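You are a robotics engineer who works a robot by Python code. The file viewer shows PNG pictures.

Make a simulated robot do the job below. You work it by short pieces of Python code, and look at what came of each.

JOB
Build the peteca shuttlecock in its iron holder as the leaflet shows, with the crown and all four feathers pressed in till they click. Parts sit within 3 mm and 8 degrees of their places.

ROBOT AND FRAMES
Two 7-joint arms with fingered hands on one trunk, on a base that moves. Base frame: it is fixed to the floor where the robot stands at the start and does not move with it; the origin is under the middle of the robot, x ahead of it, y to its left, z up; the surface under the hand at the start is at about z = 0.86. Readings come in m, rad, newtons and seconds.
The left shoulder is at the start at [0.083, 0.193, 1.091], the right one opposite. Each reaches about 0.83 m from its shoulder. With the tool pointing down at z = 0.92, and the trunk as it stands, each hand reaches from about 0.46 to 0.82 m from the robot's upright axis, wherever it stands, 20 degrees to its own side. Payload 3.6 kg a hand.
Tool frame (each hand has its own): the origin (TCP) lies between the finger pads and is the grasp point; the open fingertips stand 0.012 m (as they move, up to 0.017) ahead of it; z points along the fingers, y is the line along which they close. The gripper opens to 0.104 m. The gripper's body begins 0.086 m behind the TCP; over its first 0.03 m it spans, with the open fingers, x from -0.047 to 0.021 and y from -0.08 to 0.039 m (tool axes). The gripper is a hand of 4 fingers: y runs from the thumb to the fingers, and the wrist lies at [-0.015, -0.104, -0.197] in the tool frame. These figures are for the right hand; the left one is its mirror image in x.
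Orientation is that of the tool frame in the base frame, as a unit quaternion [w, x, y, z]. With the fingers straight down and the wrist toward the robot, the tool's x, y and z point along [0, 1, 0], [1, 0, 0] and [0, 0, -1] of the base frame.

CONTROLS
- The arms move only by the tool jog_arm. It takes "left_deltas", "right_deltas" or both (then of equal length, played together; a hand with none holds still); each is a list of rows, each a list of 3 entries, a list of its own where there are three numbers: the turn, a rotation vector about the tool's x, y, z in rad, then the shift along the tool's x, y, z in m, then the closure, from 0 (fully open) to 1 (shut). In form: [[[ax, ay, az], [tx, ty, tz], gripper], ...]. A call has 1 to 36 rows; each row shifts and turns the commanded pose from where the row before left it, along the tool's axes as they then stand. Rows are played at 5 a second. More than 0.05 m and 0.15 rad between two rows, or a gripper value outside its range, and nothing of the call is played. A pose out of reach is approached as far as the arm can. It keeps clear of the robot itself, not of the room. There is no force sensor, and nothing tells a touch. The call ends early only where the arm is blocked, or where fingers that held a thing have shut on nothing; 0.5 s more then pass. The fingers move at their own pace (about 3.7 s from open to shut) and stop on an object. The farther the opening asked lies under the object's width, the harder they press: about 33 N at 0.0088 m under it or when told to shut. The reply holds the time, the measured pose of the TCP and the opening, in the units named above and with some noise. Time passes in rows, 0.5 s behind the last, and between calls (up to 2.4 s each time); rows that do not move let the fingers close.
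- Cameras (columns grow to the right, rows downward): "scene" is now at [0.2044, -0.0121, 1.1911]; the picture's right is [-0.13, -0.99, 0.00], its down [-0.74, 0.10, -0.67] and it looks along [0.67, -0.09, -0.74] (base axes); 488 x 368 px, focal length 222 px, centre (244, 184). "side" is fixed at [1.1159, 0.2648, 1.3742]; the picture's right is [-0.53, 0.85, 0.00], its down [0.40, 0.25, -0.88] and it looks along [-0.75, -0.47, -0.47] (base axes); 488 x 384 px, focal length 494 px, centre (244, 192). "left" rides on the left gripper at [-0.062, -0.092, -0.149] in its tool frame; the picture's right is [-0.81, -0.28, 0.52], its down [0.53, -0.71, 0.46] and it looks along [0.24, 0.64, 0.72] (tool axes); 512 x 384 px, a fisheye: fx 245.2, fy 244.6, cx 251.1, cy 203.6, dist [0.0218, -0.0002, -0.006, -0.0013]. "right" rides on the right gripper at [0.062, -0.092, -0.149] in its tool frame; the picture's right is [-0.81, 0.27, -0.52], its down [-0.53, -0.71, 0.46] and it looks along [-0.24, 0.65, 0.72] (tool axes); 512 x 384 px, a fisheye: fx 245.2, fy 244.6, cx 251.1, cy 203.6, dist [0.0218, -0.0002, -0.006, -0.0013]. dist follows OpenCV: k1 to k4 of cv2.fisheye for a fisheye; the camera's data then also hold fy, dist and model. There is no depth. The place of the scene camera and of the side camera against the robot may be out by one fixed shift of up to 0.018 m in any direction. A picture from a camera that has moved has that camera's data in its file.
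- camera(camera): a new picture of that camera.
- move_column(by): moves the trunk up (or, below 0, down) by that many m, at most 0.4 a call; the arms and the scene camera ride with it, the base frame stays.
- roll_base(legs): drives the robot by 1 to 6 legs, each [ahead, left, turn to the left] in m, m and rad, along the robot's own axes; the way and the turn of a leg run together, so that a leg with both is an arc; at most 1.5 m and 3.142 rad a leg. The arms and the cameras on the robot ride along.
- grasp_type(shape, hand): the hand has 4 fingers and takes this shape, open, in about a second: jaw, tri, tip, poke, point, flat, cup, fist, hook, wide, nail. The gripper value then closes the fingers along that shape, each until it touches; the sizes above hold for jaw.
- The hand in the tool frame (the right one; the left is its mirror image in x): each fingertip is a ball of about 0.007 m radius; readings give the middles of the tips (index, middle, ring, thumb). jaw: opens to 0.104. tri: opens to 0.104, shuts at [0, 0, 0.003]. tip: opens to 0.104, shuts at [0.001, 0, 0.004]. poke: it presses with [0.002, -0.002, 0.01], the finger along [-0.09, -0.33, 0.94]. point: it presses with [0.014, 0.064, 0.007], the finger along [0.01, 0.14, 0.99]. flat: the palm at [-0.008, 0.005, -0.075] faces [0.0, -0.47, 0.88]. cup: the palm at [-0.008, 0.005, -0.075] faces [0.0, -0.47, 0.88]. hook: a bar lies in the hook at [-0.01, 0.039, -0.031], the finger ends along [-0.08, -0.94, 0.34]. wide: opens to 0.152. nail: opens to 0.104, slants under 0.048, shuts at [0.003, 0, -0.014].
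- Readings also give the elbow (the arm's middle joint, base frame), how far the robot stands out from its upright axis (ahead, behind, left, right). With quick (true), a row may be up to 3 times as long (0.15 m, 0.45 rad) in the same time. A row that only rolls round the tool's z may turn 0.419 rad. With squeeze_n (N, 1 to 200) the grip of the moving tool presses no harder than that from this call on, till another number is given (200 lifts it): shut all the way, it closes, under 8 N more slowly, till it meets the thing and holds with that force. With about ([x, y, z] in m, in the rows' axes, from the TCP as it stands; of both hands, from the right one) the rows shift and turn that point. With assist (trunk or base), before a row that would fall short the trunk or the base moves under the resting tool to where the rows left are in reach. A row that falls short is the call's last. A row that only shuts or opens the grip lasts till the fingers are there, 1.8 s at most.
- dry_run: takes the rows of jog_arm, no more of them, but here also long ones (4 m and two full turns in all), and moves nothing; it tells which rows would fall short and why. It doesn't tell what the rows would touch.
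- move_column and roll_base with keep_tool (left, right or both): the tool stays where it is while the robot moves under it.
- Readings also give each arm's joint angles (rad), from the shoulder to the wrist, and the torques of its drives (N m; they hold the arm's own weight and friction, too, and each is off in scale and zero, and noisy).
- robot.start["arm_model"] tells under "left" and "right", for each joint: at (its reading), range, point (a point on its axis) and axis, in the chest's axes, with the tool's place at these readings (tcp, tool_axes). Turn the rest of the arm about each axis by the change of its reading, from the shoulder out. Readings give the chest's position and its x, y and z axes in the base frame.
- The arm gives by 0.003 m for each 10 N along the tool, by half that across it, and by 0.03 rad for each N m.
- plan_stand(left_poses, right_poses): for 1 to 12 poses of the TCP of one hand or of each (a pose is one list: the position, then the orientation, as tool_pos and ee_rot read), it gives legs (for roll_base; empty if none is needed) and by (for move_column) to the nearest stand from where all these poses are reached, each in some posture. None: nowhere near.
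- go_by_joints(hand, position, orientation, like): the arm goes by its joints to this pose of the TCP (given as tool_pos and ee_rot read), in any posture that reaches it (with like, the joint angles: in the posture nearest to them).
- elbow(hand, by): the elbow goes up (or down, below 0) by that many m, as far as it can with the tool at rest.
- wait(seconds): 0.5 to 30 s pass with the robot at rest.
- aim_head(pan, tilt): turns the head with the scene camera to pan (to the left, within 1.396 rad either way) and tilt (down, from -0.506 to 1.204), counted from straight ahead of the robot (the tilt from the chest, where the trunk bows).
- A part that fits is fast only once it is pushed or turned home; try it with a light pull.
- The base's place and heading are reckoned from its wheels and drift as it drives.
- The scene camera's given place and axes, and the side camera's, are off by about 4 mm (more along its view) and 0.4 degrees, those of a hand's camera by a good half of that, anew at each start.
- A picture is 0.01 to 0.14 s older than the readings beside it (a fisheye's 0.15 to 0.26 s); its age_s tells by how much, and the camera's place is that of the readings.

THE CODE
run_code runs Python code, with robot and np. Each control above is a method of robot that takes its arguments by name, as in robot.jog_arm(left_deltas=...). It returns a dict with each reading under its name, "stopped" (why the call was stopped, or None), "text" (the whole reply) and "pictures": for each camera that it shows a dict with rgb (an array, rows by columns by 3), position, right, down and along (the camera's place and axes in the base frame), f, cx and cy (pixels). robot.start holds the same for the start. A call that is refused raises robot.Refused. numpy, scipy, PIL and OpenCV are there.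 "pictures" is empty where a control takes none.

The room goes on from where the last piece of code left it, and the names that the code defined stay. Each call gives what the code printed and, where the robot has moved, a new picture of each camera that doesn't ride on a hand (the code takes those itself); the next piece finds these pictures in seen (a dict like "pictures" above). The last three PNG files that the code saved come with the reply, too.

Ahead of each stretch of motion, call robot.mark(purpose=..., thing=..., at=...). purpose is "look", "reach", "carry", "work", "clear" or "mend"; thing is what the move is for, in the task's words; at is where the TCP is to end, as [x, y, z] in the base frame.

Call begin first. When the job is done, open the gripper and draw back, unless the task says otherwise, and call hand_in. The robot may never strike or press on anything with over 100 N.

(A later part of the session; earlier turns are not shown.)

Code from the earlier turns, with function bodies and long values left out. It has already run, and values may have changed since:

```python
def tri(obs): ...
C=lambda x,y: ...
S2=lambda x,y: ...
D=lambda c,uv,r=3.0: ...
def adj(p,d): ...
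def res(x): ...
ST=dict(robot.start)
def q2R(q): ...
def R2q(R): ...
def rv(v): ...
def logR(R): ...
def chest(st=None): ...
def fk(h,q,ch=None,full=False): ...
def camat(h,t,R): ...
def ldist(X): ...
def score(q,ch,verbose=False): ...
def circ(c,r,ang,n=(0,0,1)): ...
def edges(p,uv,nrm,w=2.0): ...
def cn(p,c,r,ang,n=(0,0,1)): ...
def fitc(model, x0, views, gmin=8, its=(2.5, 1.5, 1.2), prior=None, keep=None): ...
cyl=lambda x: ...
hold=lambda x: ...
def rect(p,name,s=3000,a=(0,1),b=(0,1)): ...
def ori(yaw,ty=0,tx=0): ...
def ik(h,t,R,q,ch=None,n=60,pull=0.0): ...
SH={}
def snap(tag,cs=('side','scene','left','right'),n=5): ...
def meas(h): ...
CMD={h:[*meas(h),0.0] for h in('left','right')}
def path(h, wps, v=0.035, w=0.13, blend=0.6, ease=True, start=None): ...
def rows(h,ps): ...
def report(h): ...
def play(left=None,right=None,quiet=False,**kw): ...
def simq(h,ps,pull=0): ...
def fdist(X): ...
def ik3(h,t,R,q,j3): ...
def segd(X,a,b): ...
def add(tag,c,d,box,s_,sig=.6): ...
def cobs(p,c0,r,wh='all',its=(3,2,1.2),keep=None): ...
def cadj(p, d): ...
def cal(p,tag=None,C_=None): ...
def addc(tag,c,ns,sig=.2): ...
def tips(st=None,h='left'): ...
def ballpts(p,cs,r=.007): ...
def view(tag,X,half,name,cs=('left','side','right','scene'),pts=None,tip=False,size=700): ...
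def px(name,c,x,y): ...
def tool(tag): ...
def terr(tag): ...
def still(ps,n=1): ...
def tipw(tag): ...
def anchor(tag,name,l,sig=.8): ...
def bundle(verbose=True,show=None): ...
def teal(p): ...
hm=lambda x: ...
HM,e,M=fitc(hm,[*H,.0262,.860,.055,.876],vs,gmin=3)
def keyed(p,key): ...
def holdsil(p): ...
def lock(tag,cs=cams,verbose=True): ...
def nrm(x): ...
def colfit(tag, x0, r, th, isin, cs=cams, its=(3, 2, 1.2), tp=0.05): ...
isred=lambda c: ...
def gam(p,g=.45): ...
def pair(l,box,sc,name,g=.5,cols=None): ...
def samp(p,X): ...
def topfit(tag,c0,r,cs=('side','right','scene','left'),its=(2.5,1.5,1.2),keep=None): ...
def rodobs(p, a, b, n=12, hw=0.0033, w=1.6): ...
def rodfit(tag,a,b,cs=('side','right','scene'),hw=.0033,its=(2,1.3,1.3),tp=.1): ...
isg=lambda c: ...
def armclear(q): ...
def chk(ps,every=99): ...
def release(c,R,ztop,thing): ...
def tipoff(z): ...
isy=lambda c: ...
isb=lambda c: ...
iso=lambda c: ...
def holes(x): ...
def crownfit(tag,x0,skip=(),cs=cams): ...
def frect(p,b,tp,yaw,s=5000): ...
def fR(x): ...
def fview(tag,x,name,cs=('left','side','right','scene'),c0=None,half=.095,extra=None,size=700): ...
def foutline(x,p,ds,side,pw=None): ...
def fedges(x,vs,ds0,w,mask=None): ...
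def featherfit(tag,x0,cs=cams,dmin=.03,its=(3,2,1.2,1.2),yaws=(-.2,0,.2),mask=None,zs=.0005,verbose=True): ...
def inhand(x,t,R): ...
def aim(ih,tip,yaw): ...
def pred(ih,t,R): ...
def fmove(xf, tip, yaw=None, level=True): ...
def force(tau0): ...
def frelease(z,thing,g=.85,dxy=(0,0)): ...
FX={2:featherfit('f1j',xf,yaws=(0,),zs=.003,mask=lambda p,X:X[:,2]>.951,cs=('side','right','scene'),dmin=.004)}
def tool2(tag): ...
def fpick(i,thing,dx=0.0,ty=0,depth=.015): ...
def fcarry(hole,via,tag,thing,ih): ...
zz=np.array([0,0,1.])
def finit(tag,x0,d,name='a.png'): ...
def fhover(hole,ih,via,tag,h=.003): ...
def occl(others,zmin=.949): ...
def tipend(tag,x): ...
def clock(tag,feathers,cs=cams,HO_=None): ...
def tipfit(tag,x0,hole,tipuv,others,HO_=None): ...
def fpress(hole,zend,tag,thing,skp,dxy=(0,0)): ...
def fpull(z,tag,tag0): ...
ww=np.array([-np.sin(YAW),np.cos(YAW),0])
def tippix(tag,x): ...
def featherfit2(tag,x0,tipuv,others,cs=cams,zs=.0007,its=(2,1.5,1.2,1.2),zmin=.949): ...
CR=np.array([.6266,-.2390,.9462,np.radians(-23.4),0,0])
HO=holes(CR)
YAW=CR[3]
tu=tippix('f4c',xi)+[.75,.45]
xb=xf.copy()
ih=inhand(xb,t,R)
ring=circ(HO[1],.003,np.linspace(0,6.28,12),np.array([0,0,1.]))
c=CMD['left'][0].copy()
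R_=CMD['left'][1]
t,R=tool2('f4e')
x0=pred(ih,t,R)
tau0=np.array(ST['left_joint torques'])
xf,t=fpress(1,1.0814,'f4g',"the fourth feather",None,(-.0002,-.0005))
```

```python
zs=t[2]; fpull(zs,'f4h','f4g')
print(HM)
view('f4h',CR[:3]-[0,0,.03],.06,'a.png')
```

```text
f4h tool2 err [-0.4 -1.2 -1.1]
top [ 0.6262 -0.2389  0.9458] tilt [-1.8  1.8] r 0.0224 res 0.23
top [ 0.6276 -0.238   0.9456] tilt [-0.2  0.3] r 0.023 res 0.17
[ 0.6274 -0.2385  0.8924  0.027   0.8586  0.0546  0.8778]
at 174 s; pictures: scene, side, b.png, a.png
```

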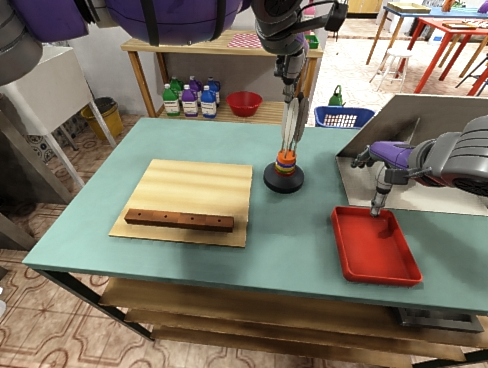

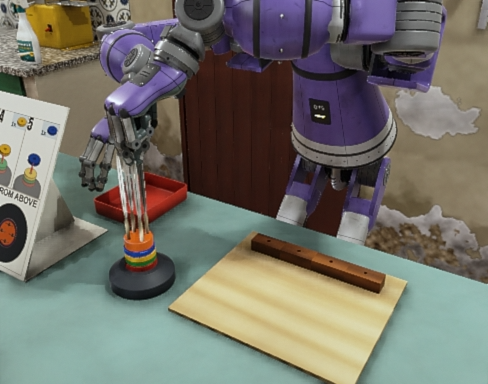

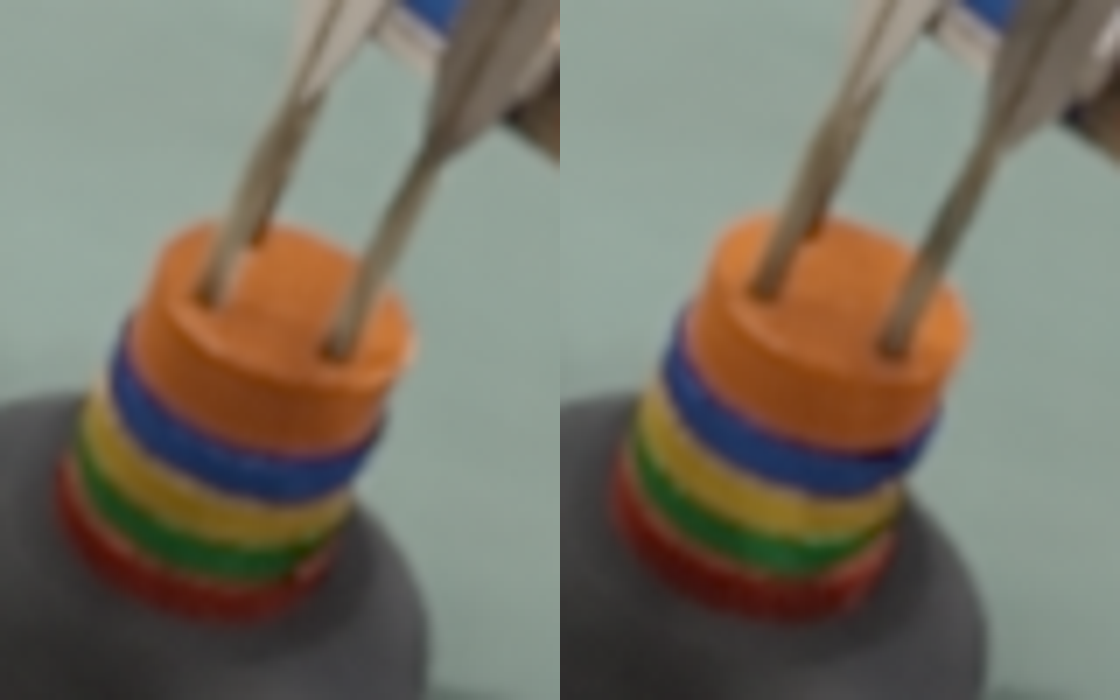

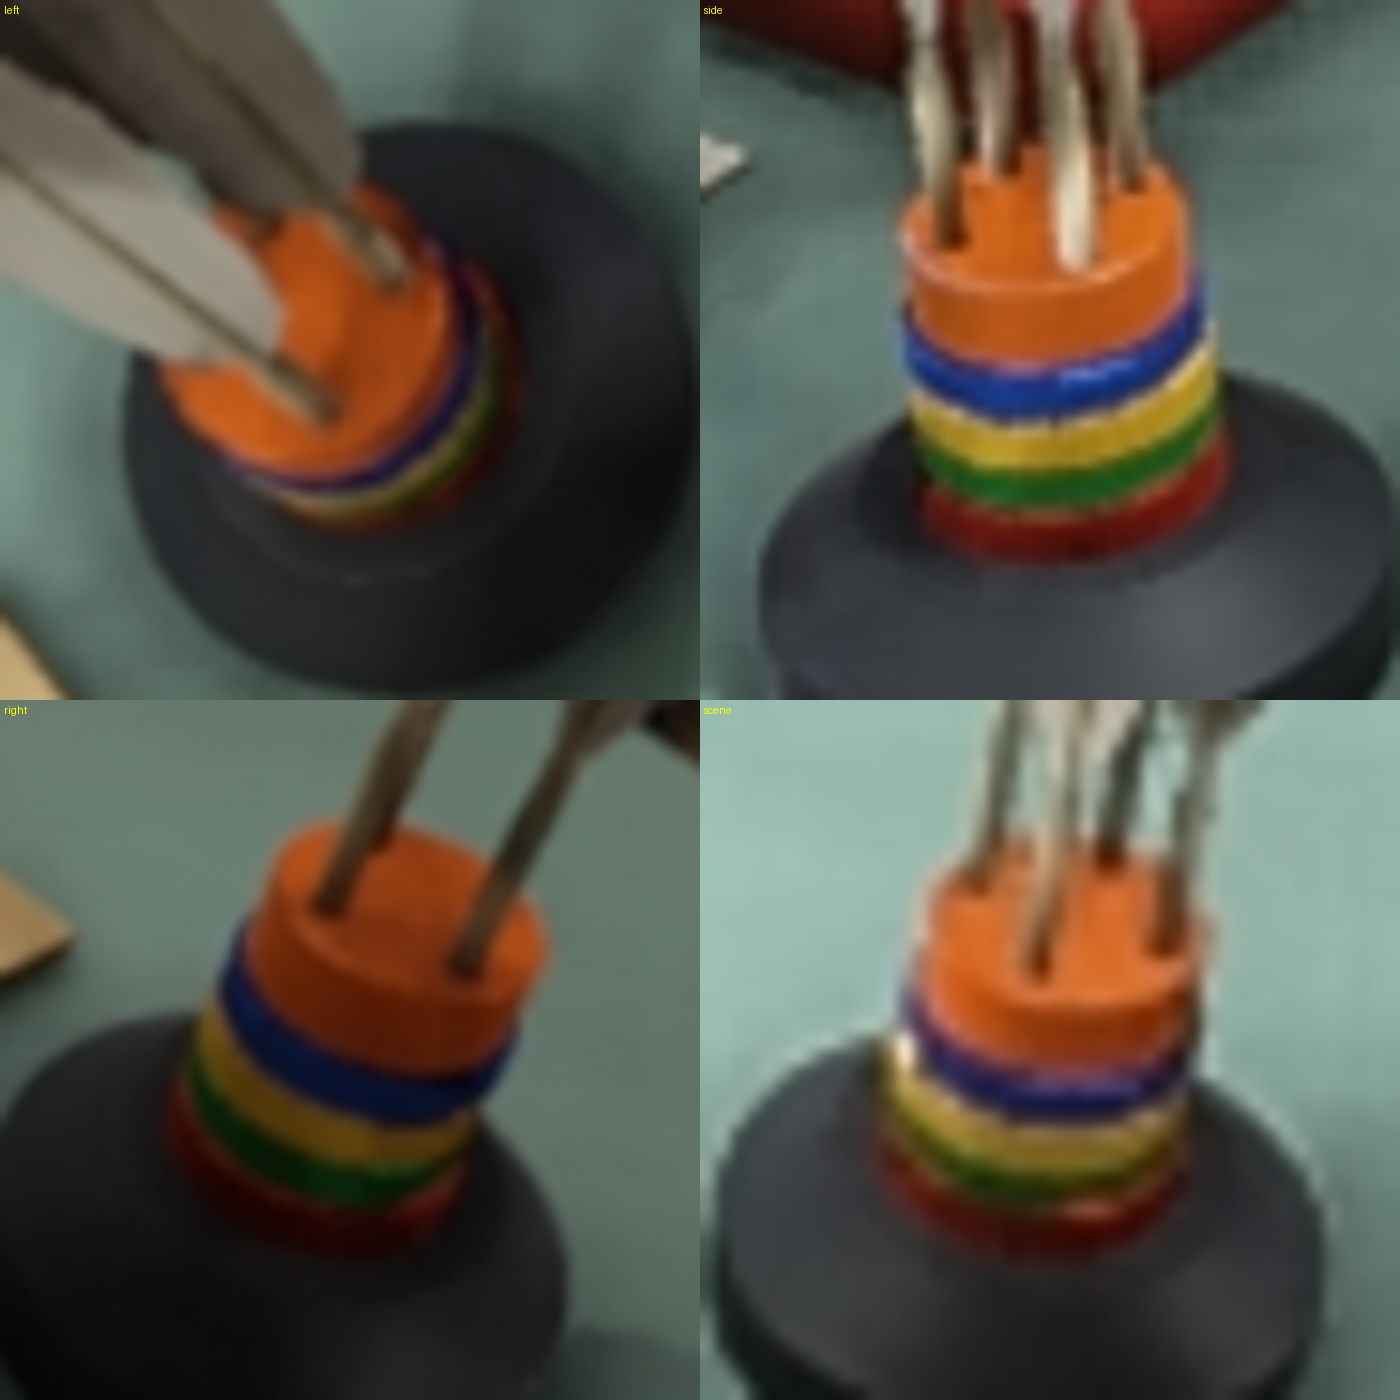

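```python
print('F',force(tau0),ST['left_tool_pos'],tips(ST))
c=CMD['left'][0].copy();R_=CMD['left'][1]
play(left=still([(c+[0,0,dz],R_,1.0) for dz in(.0015,.003)],2));print('F',force(tau0))
snap('f4i',n=8);lock('f4i',verbose=False);print(tool2('f4i')[0])
for k in('f4c','f4g','f4h','f4i'): topfit(k,CR[:3]+[0,0,.001],.0222,cs=('side','right','scene'))
pair([SH['f4g']['right'],SH['f4i']['right']],(122,65,202,165),7,'b.png',.6)
pair([SH['f4g']['side'],SH['f4i']['side']],(105,205,180,290),8,'a.png',.8)
```

```text
F -0.40625051124633144 [0.6331, -0.2197, 1.0907] [[ 0.6381 -0.2233  1.088 ]
 [ 0.6289 -0.2087  1.1484]
 [ 0.6319 -0.192   1.1555]
 [ 0.6286 -0.2196  1.0882]]
left t 174.7 pos [ 0.632  -0.2204  1.0941] err mm [-1.9 -0.6 -0.5] rot err deg [ 0.09  0.02 -0.13] w 0.0048 elbow [0.3601, 0.0719, 1.2688] 
   q [2.365, 0.297, -1.716, 1.391, 1.333, -1.073, 0.909] tau [26.35, 0.88, 7.79, -2.95, -0.72, 0.5, -0.11] 
   tips [[-0.0019, 0.0056, 0.0032], [0.0086, -0.0027, -0.0582], [0.0254, -0.0043, -0.0656], [-0.0012, -0.0045, 0.0022]]
F -0.41219658688064703
f4i tool2 err [-1.  -1.1 -0.9]
[ 0.6329 -0.2209  1.0937]
top [ 0.6262 -0.2389  0.9461] tilt [-1.6  1.4] r 0.0223 res 0.21
top [ 0.6262 -0.2389  0.9458] tilt [-1.8  1.8] r 0.0224 res 0.23
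top [ 0.6276 -0.238   0.9456] tilt [-0.2  0.3] r 0.023 res 0.17
top [ 0.6277 -0.2375  0.949 ] tilt [ 0.1 -0.1] r 0.0231 res 0.22
at 175 s; pictures: scene, side, b.png, a.png
```

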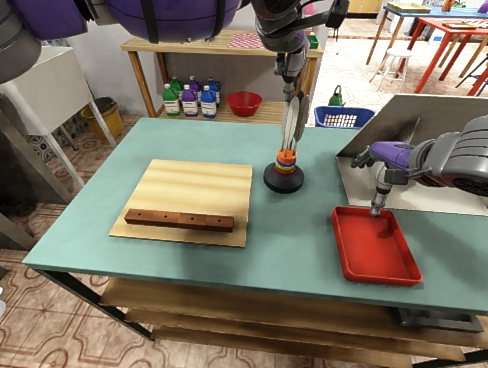

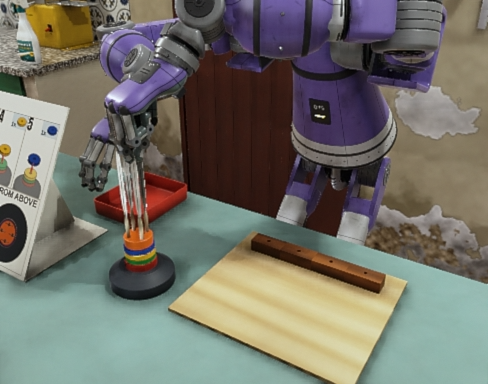

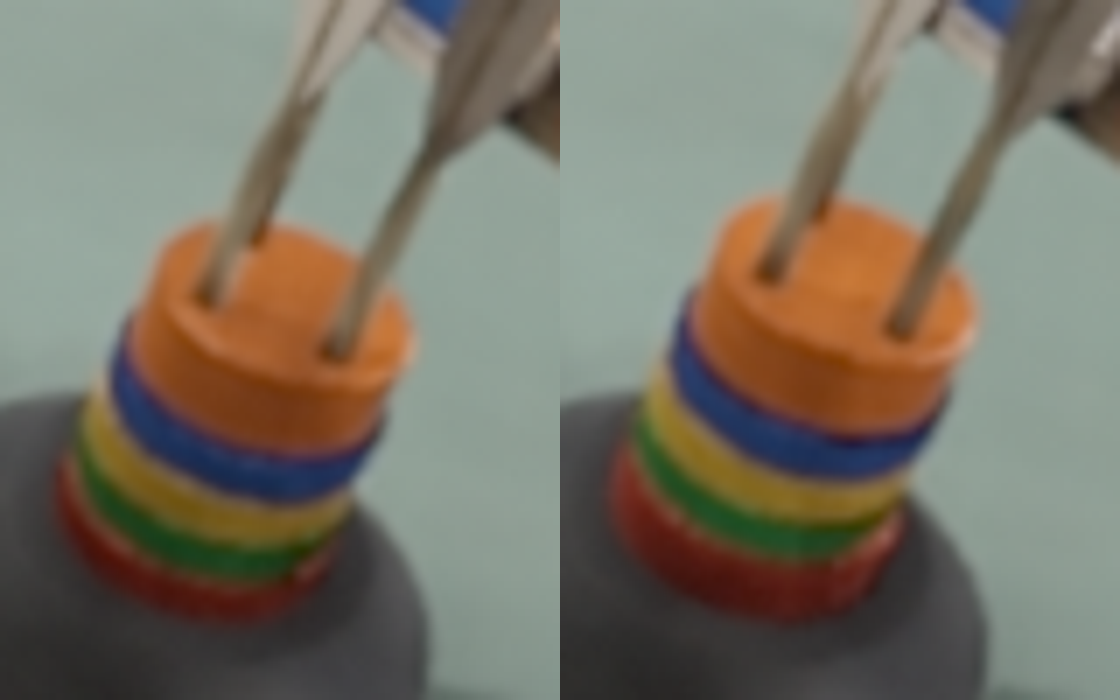

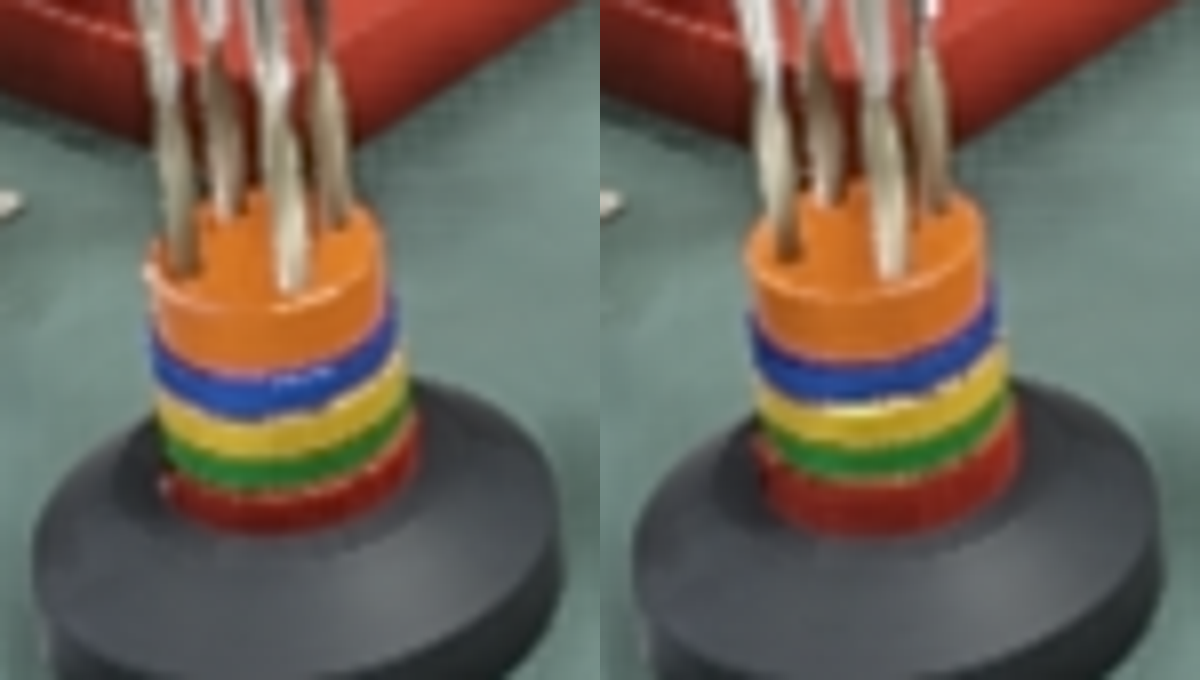

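```python
c=CMD['left'][0].copy();R_=CMD['left'][1];c[2]=1.0882;c[:2]+=[-.0002,-.0006];g=.882
end=np.array([.54,-.03,1.14])
rel=[(c+[0,0,.0038],R_,1.0),(c+[0,0,.0014],R_,1.0),(c,R_,1.0),(c,R_,1.0),(c,R_,g),(c,R_,g),(c+[0,0,.002],R_,g)]
pl=rel+path('left',[(c+[0,0,.02],None,g,.01),(c+[0,.004,.045],None,g-.04,.018),(c+[-.015,.05,.058],None,.55,.028),(end,ori(-4,0),0.0,.03)],start=rel[-1],blend=.3)
chk(pl)
for p_,R2,g2 in pl: print(np.round(p_,4),round(g2,2))
robot.mark(purpose="clear",thing="the fourth feather",at=end.tolist())
play(left=pl)
snap('end',n=8);lock('end',cs=('side','scene','right'))
topfit('end',CR[:3],.0222,cs=('side','right','scene'))
view('end',CR[:3]+[0,0,.035],.135,'a.png')
```

```text
26 rows; rack feathers: hand 9.000 cam 9.000 arm 8.938 leaf 0.156 [ 2.56  0.85 -1.71  1.88  1.44 -1.33  0.99] every row is in reach
[ 0.6337 -0.2204  1.092 ] 1.0
[ 0.6337 -0.2204  1.0896] 1.0
[ 0.6337 -0.2204  1.0882] 1.0
[ 0.6337 -0.2204  1.0882] 1.0
[ 0.6337 -0.2204  1.0882] 0.88
[ 0.6337 -0.2204  1.0882] 0.88
[ 0.6337 -0.2204  1.0902] 0.88
[ 0.6337 -0.2204  1.0946] 0.88
[ 0.6337 -0.2203  1.1044] 0.88
[ 0.6337 -0.2189  1.1177] 0.87
[ 0.6333 -0.2153  1.132 ] 0.84
[ 0.6305 -0.2065  1.136 ] 0.78
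[ 0.6276 -0.1976  1.1385] 0.72
[ 0.6245 -0.1882  1.1412] 0.66
[ 0.6216 -0.1793  1.1437] 0.61
[ 0.6181 -0.1697  1.1458] 0.55
[ 0.6102 -0.1551  1.1455] 0.49
[ 0.602  -0.1406  1.1449] 0.43
[ 0.5939 -0.1261  1.1442] 0.38
[ 0.5854 -0.1109  1.1436] 0.32
[ 0.5772 -0.0964  1.1429] 0.26
[ 0.5687 -0.0811  1.1423] 0.2
[ 0.5605 -0.0666  1.1416] 0.14
[ 0.5524 -0.0521  1.141 ] 0.09
[ 0.5439 -0.037   1.1403] 0.03
[ 0.54 -0.03  1.14] 0.0
left t 180.9 pos [ 0.5398 -0.0301  1.1405] err mm [-0.2 -0.1  0.5] rot err deg [-0.1  -0.4  -0.13] w 0.092 elbow [0.2677, 0.224, 1.2919] 
   q [2.581, 0.852, -1.735, 1.887, 1.44, -1.316, 0.995] tau [19.19, -2.94, 7.76, -3.59, -0.68, 0.24, -0.16] 
   tips [[0.0, 0.0589, 0.0022], [0.0095, -0.0031, -0.0473], [0.0249, -0.0073, -0.0564], [0.0001, -0.0588, 0.0025]]
lock side [0.14 0.03] 74 0.07; lock scene [-0.05 -0.38] 74 0.07; lock right [-0.66 -1.48] 67 0.15; 
top [ 0.6278 -0.2377  0.9453] tilt [0.1 1.3] r 0.023 res 0.21
at 187 s; pictures: scene, side, a.png
```

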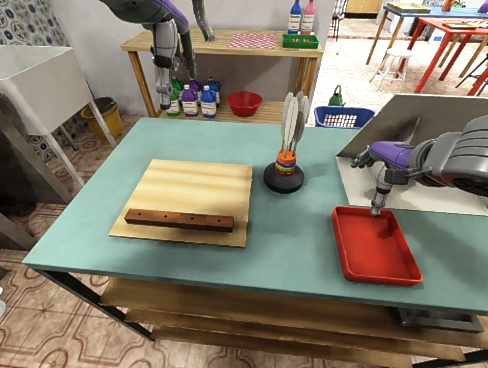

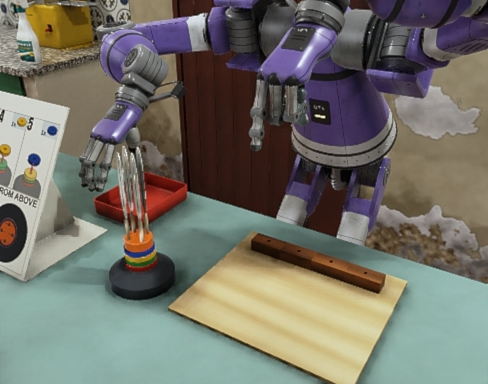

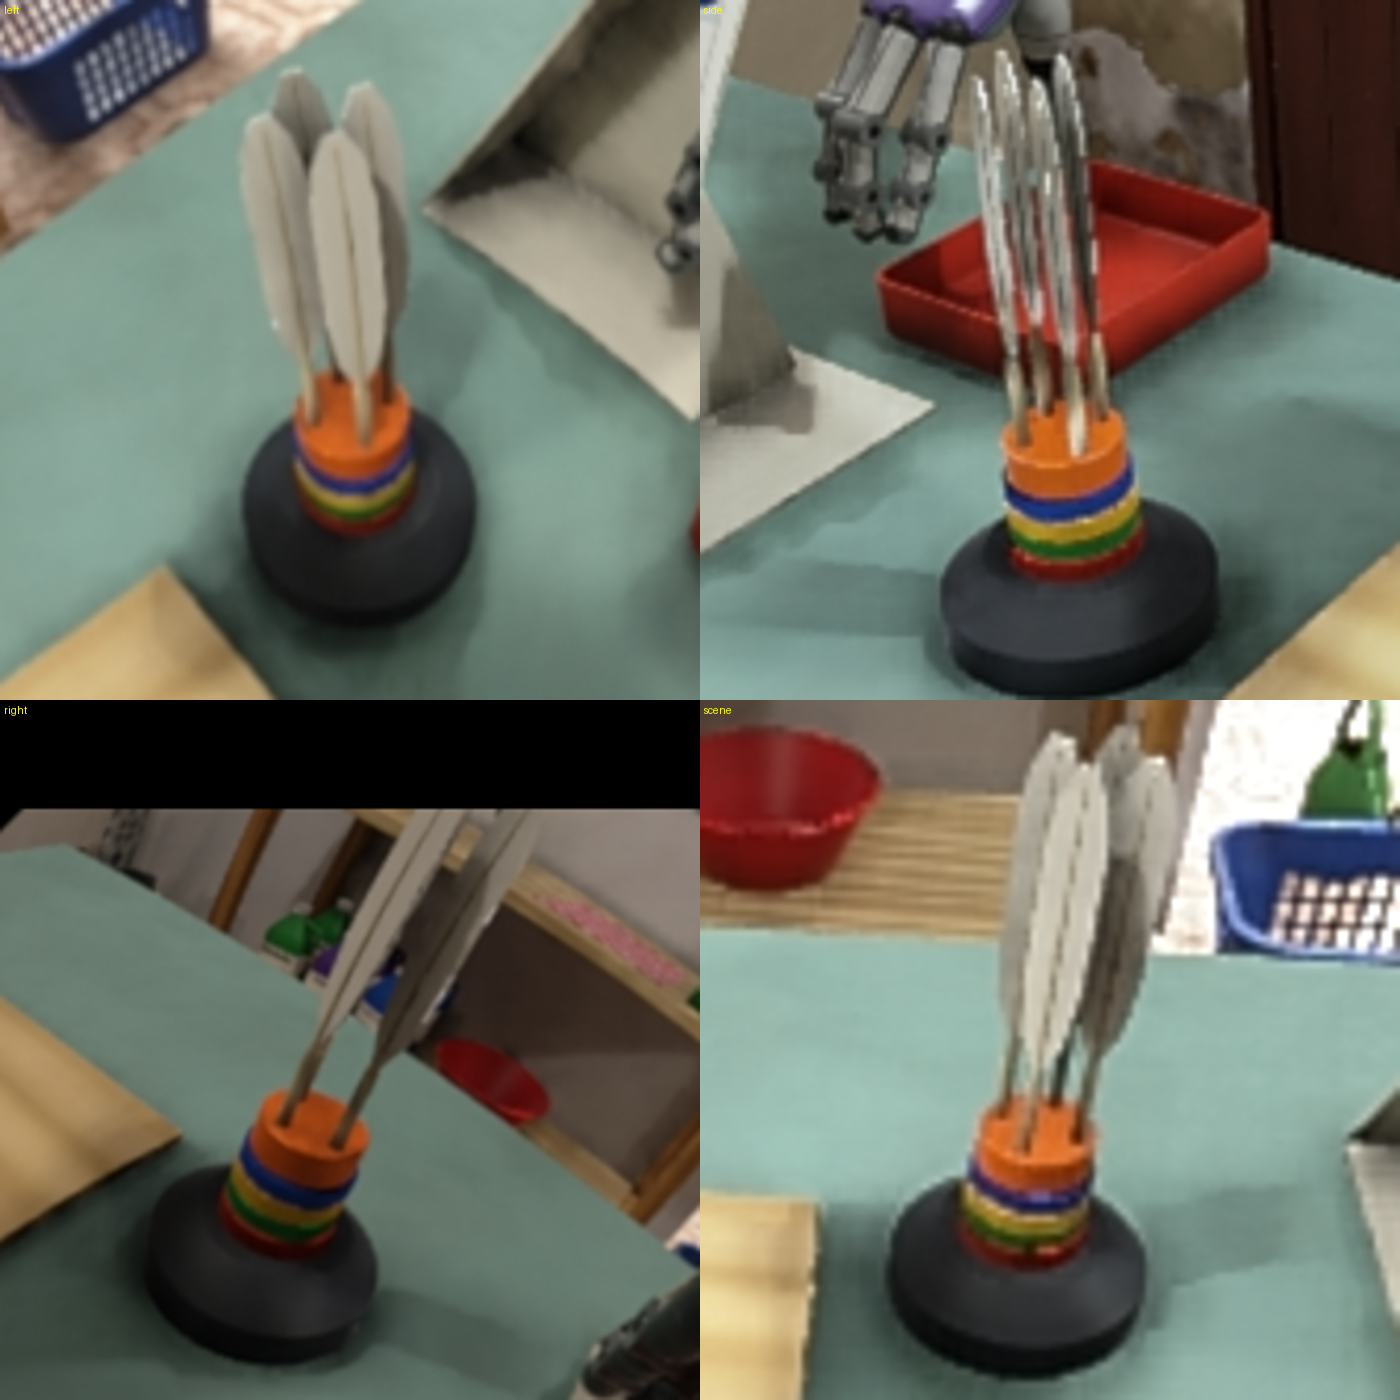

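```python
lock('end',cs=('left',))
view('end',CR[:3]+[0,0,.035],.135,'a0.bmp')
CE=np.array([.6278,-.2377,.9458,YAW,0,0]);HE=holes(CE)
tops={0:dict(left=(293,68),side=(977,77),scene=(1126,727)),1:dict(left=(259,115),side=(1038,80),scene=(1061,733)),2:dict(left=(335,132),side=(1061,55),scene=(1087,764)),3:dict(left=(362,83),side=(1002,50),scene=(1157,757))}
for k,d in tops.items():
    X,e=tri([(cal(SH['end'][c],'end'),*px('a.png',c,*xy)) for c,xy in d.items()]);print(k,X,'off hole axis mm',((X-HE[k])*1000).round(1),e)
FXE={k:np.r_[HE[k]-[0,0,.0108],0,0,YAW] for k in range(4)}
fview('end',list(FXE.values()),'b.png')
an=np.linspace(0,6.28,50);up=np.array([0,0,1.])
view('end',np.r_[HM[:2],.918],.05,'c.png',pts=np.concatenate([circ(np.r_[HM[:2],z],.0255,an,up) for z in(.905,.915,.925)]))
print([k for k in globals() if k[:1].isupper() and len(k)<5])
```

```text
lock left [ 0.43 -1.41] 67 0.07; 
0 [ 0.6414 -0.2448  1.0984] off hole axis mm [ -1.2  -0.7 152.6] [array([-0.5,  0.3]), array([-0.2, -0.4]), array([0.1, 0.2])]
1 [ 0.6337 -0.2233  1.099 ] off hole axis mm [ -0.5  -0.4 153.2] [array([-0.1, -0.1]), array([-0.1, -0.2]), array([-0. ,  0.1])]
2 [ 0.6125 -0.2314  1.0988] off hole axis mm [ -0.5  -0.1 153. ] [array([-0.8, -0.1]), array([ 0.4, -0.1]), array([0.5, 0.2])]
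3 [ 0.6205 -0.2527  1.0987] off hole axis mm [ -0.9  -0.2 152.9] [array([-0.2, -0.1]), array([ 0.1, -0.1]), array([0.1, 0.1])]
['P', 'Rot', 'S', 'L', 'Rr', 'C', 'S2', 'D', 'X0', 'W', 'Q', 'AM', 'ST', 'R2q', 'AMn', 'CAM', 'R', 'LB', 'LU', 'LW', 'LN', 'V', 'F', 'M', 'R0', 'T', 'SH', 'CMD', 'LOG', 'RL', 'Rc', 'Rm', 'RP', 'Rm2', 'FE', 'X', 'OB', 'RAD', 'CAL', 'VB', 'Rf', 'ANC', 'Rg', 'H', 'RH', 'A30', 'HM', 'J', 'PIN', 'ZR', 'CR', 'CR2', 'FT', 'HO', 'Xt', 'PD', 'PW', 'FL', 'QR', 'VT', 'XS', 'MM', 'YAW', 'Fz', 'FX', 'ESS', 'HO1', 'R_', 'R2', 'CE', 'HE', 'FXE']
at 187 s; pictures: b.png, c.png
```

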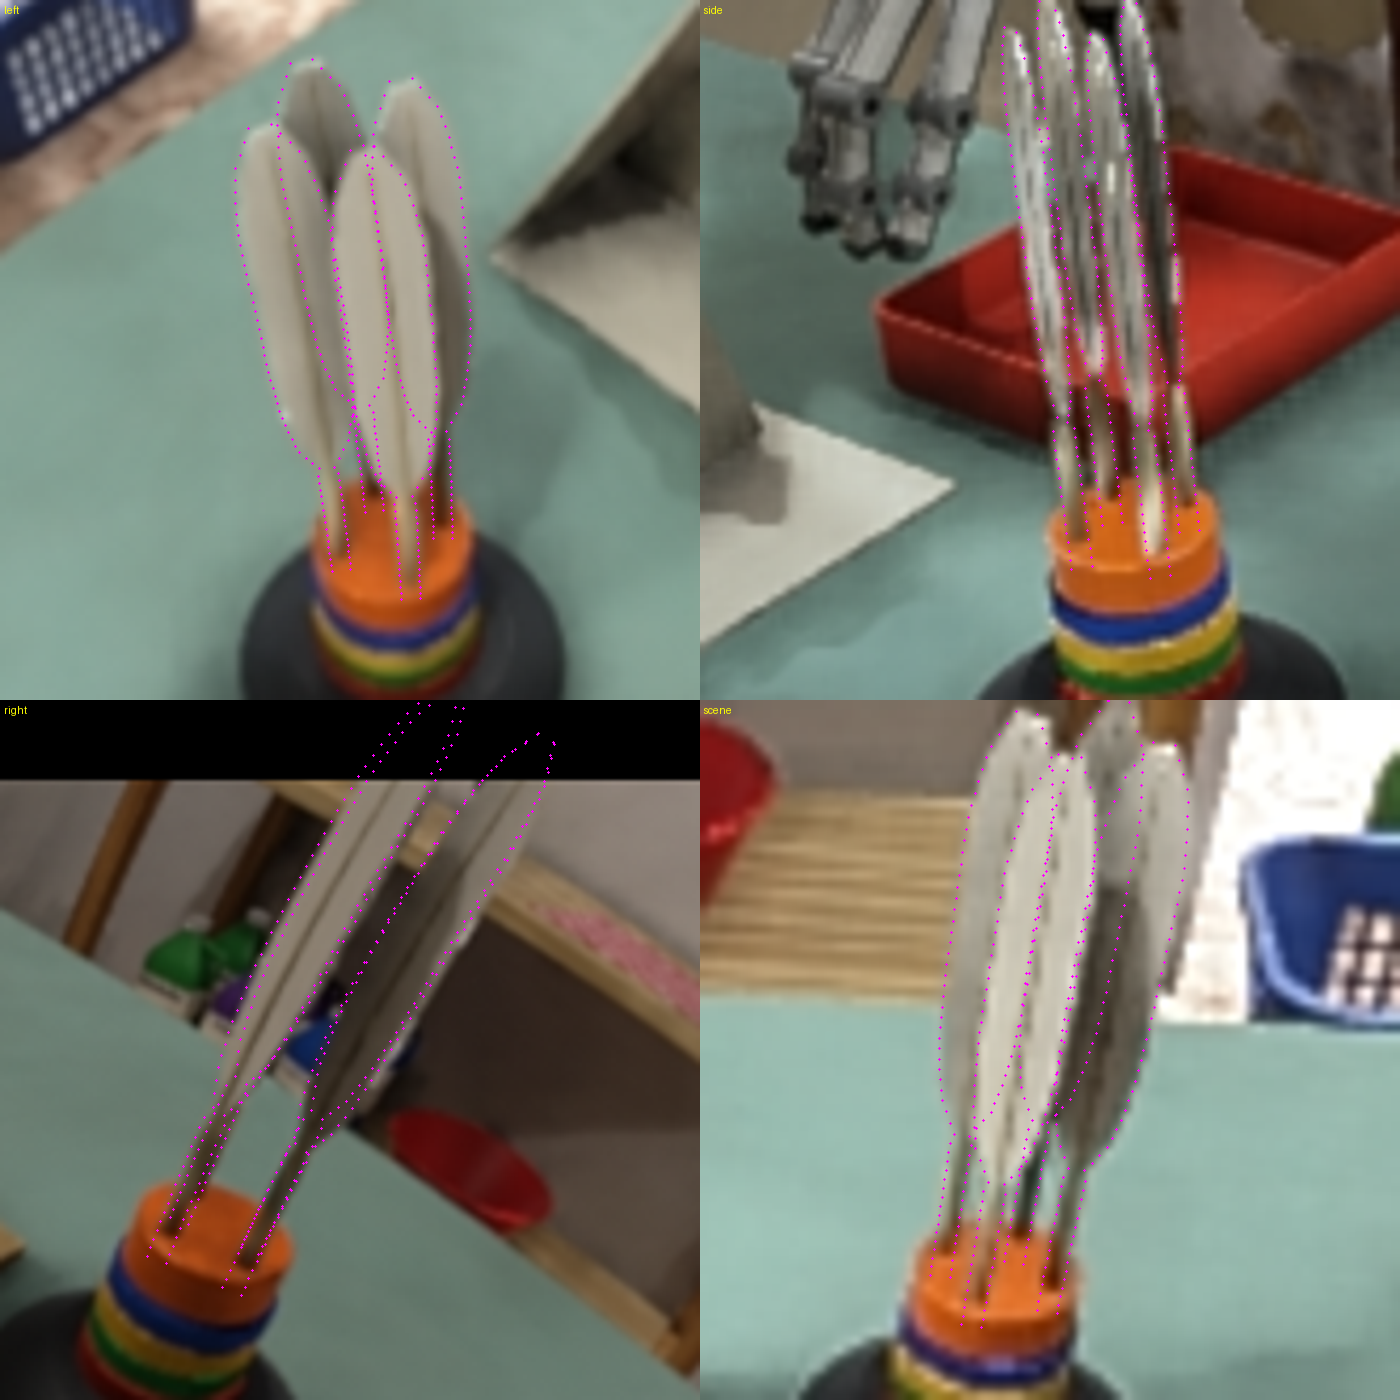

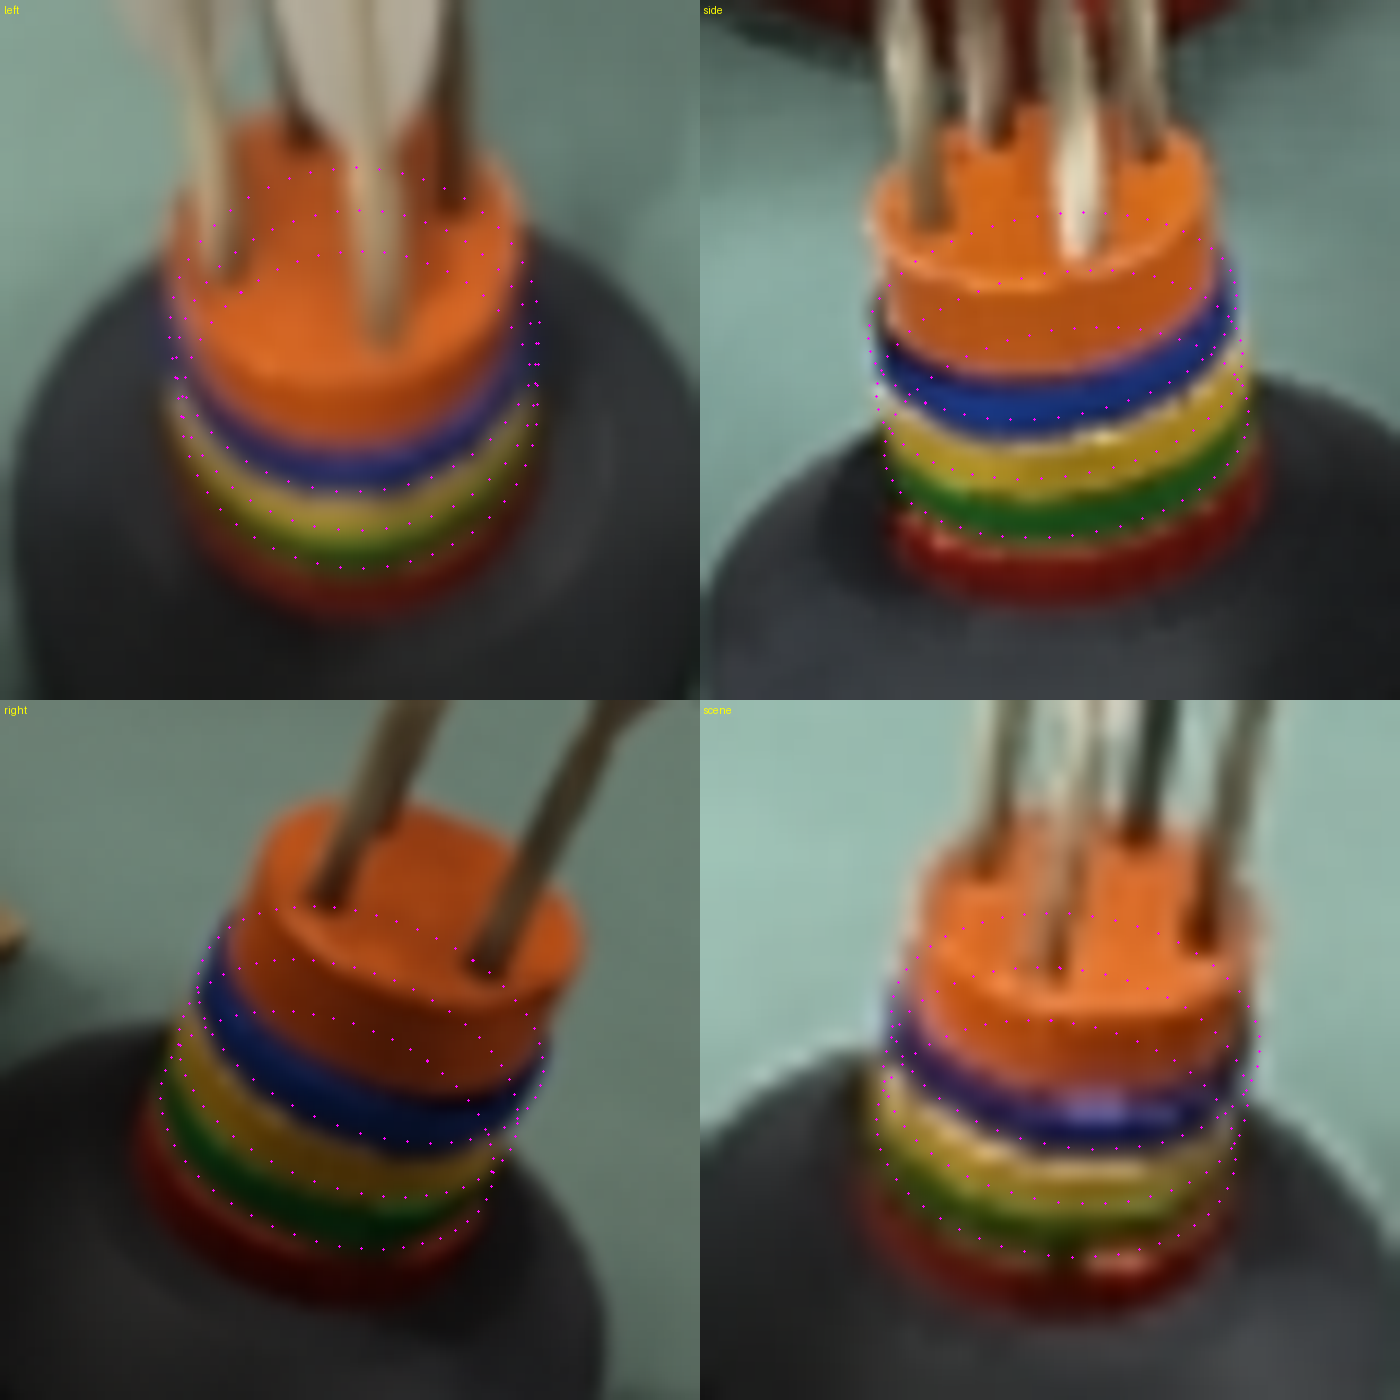

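Request:
hand_in()

```text
Handed in.
```

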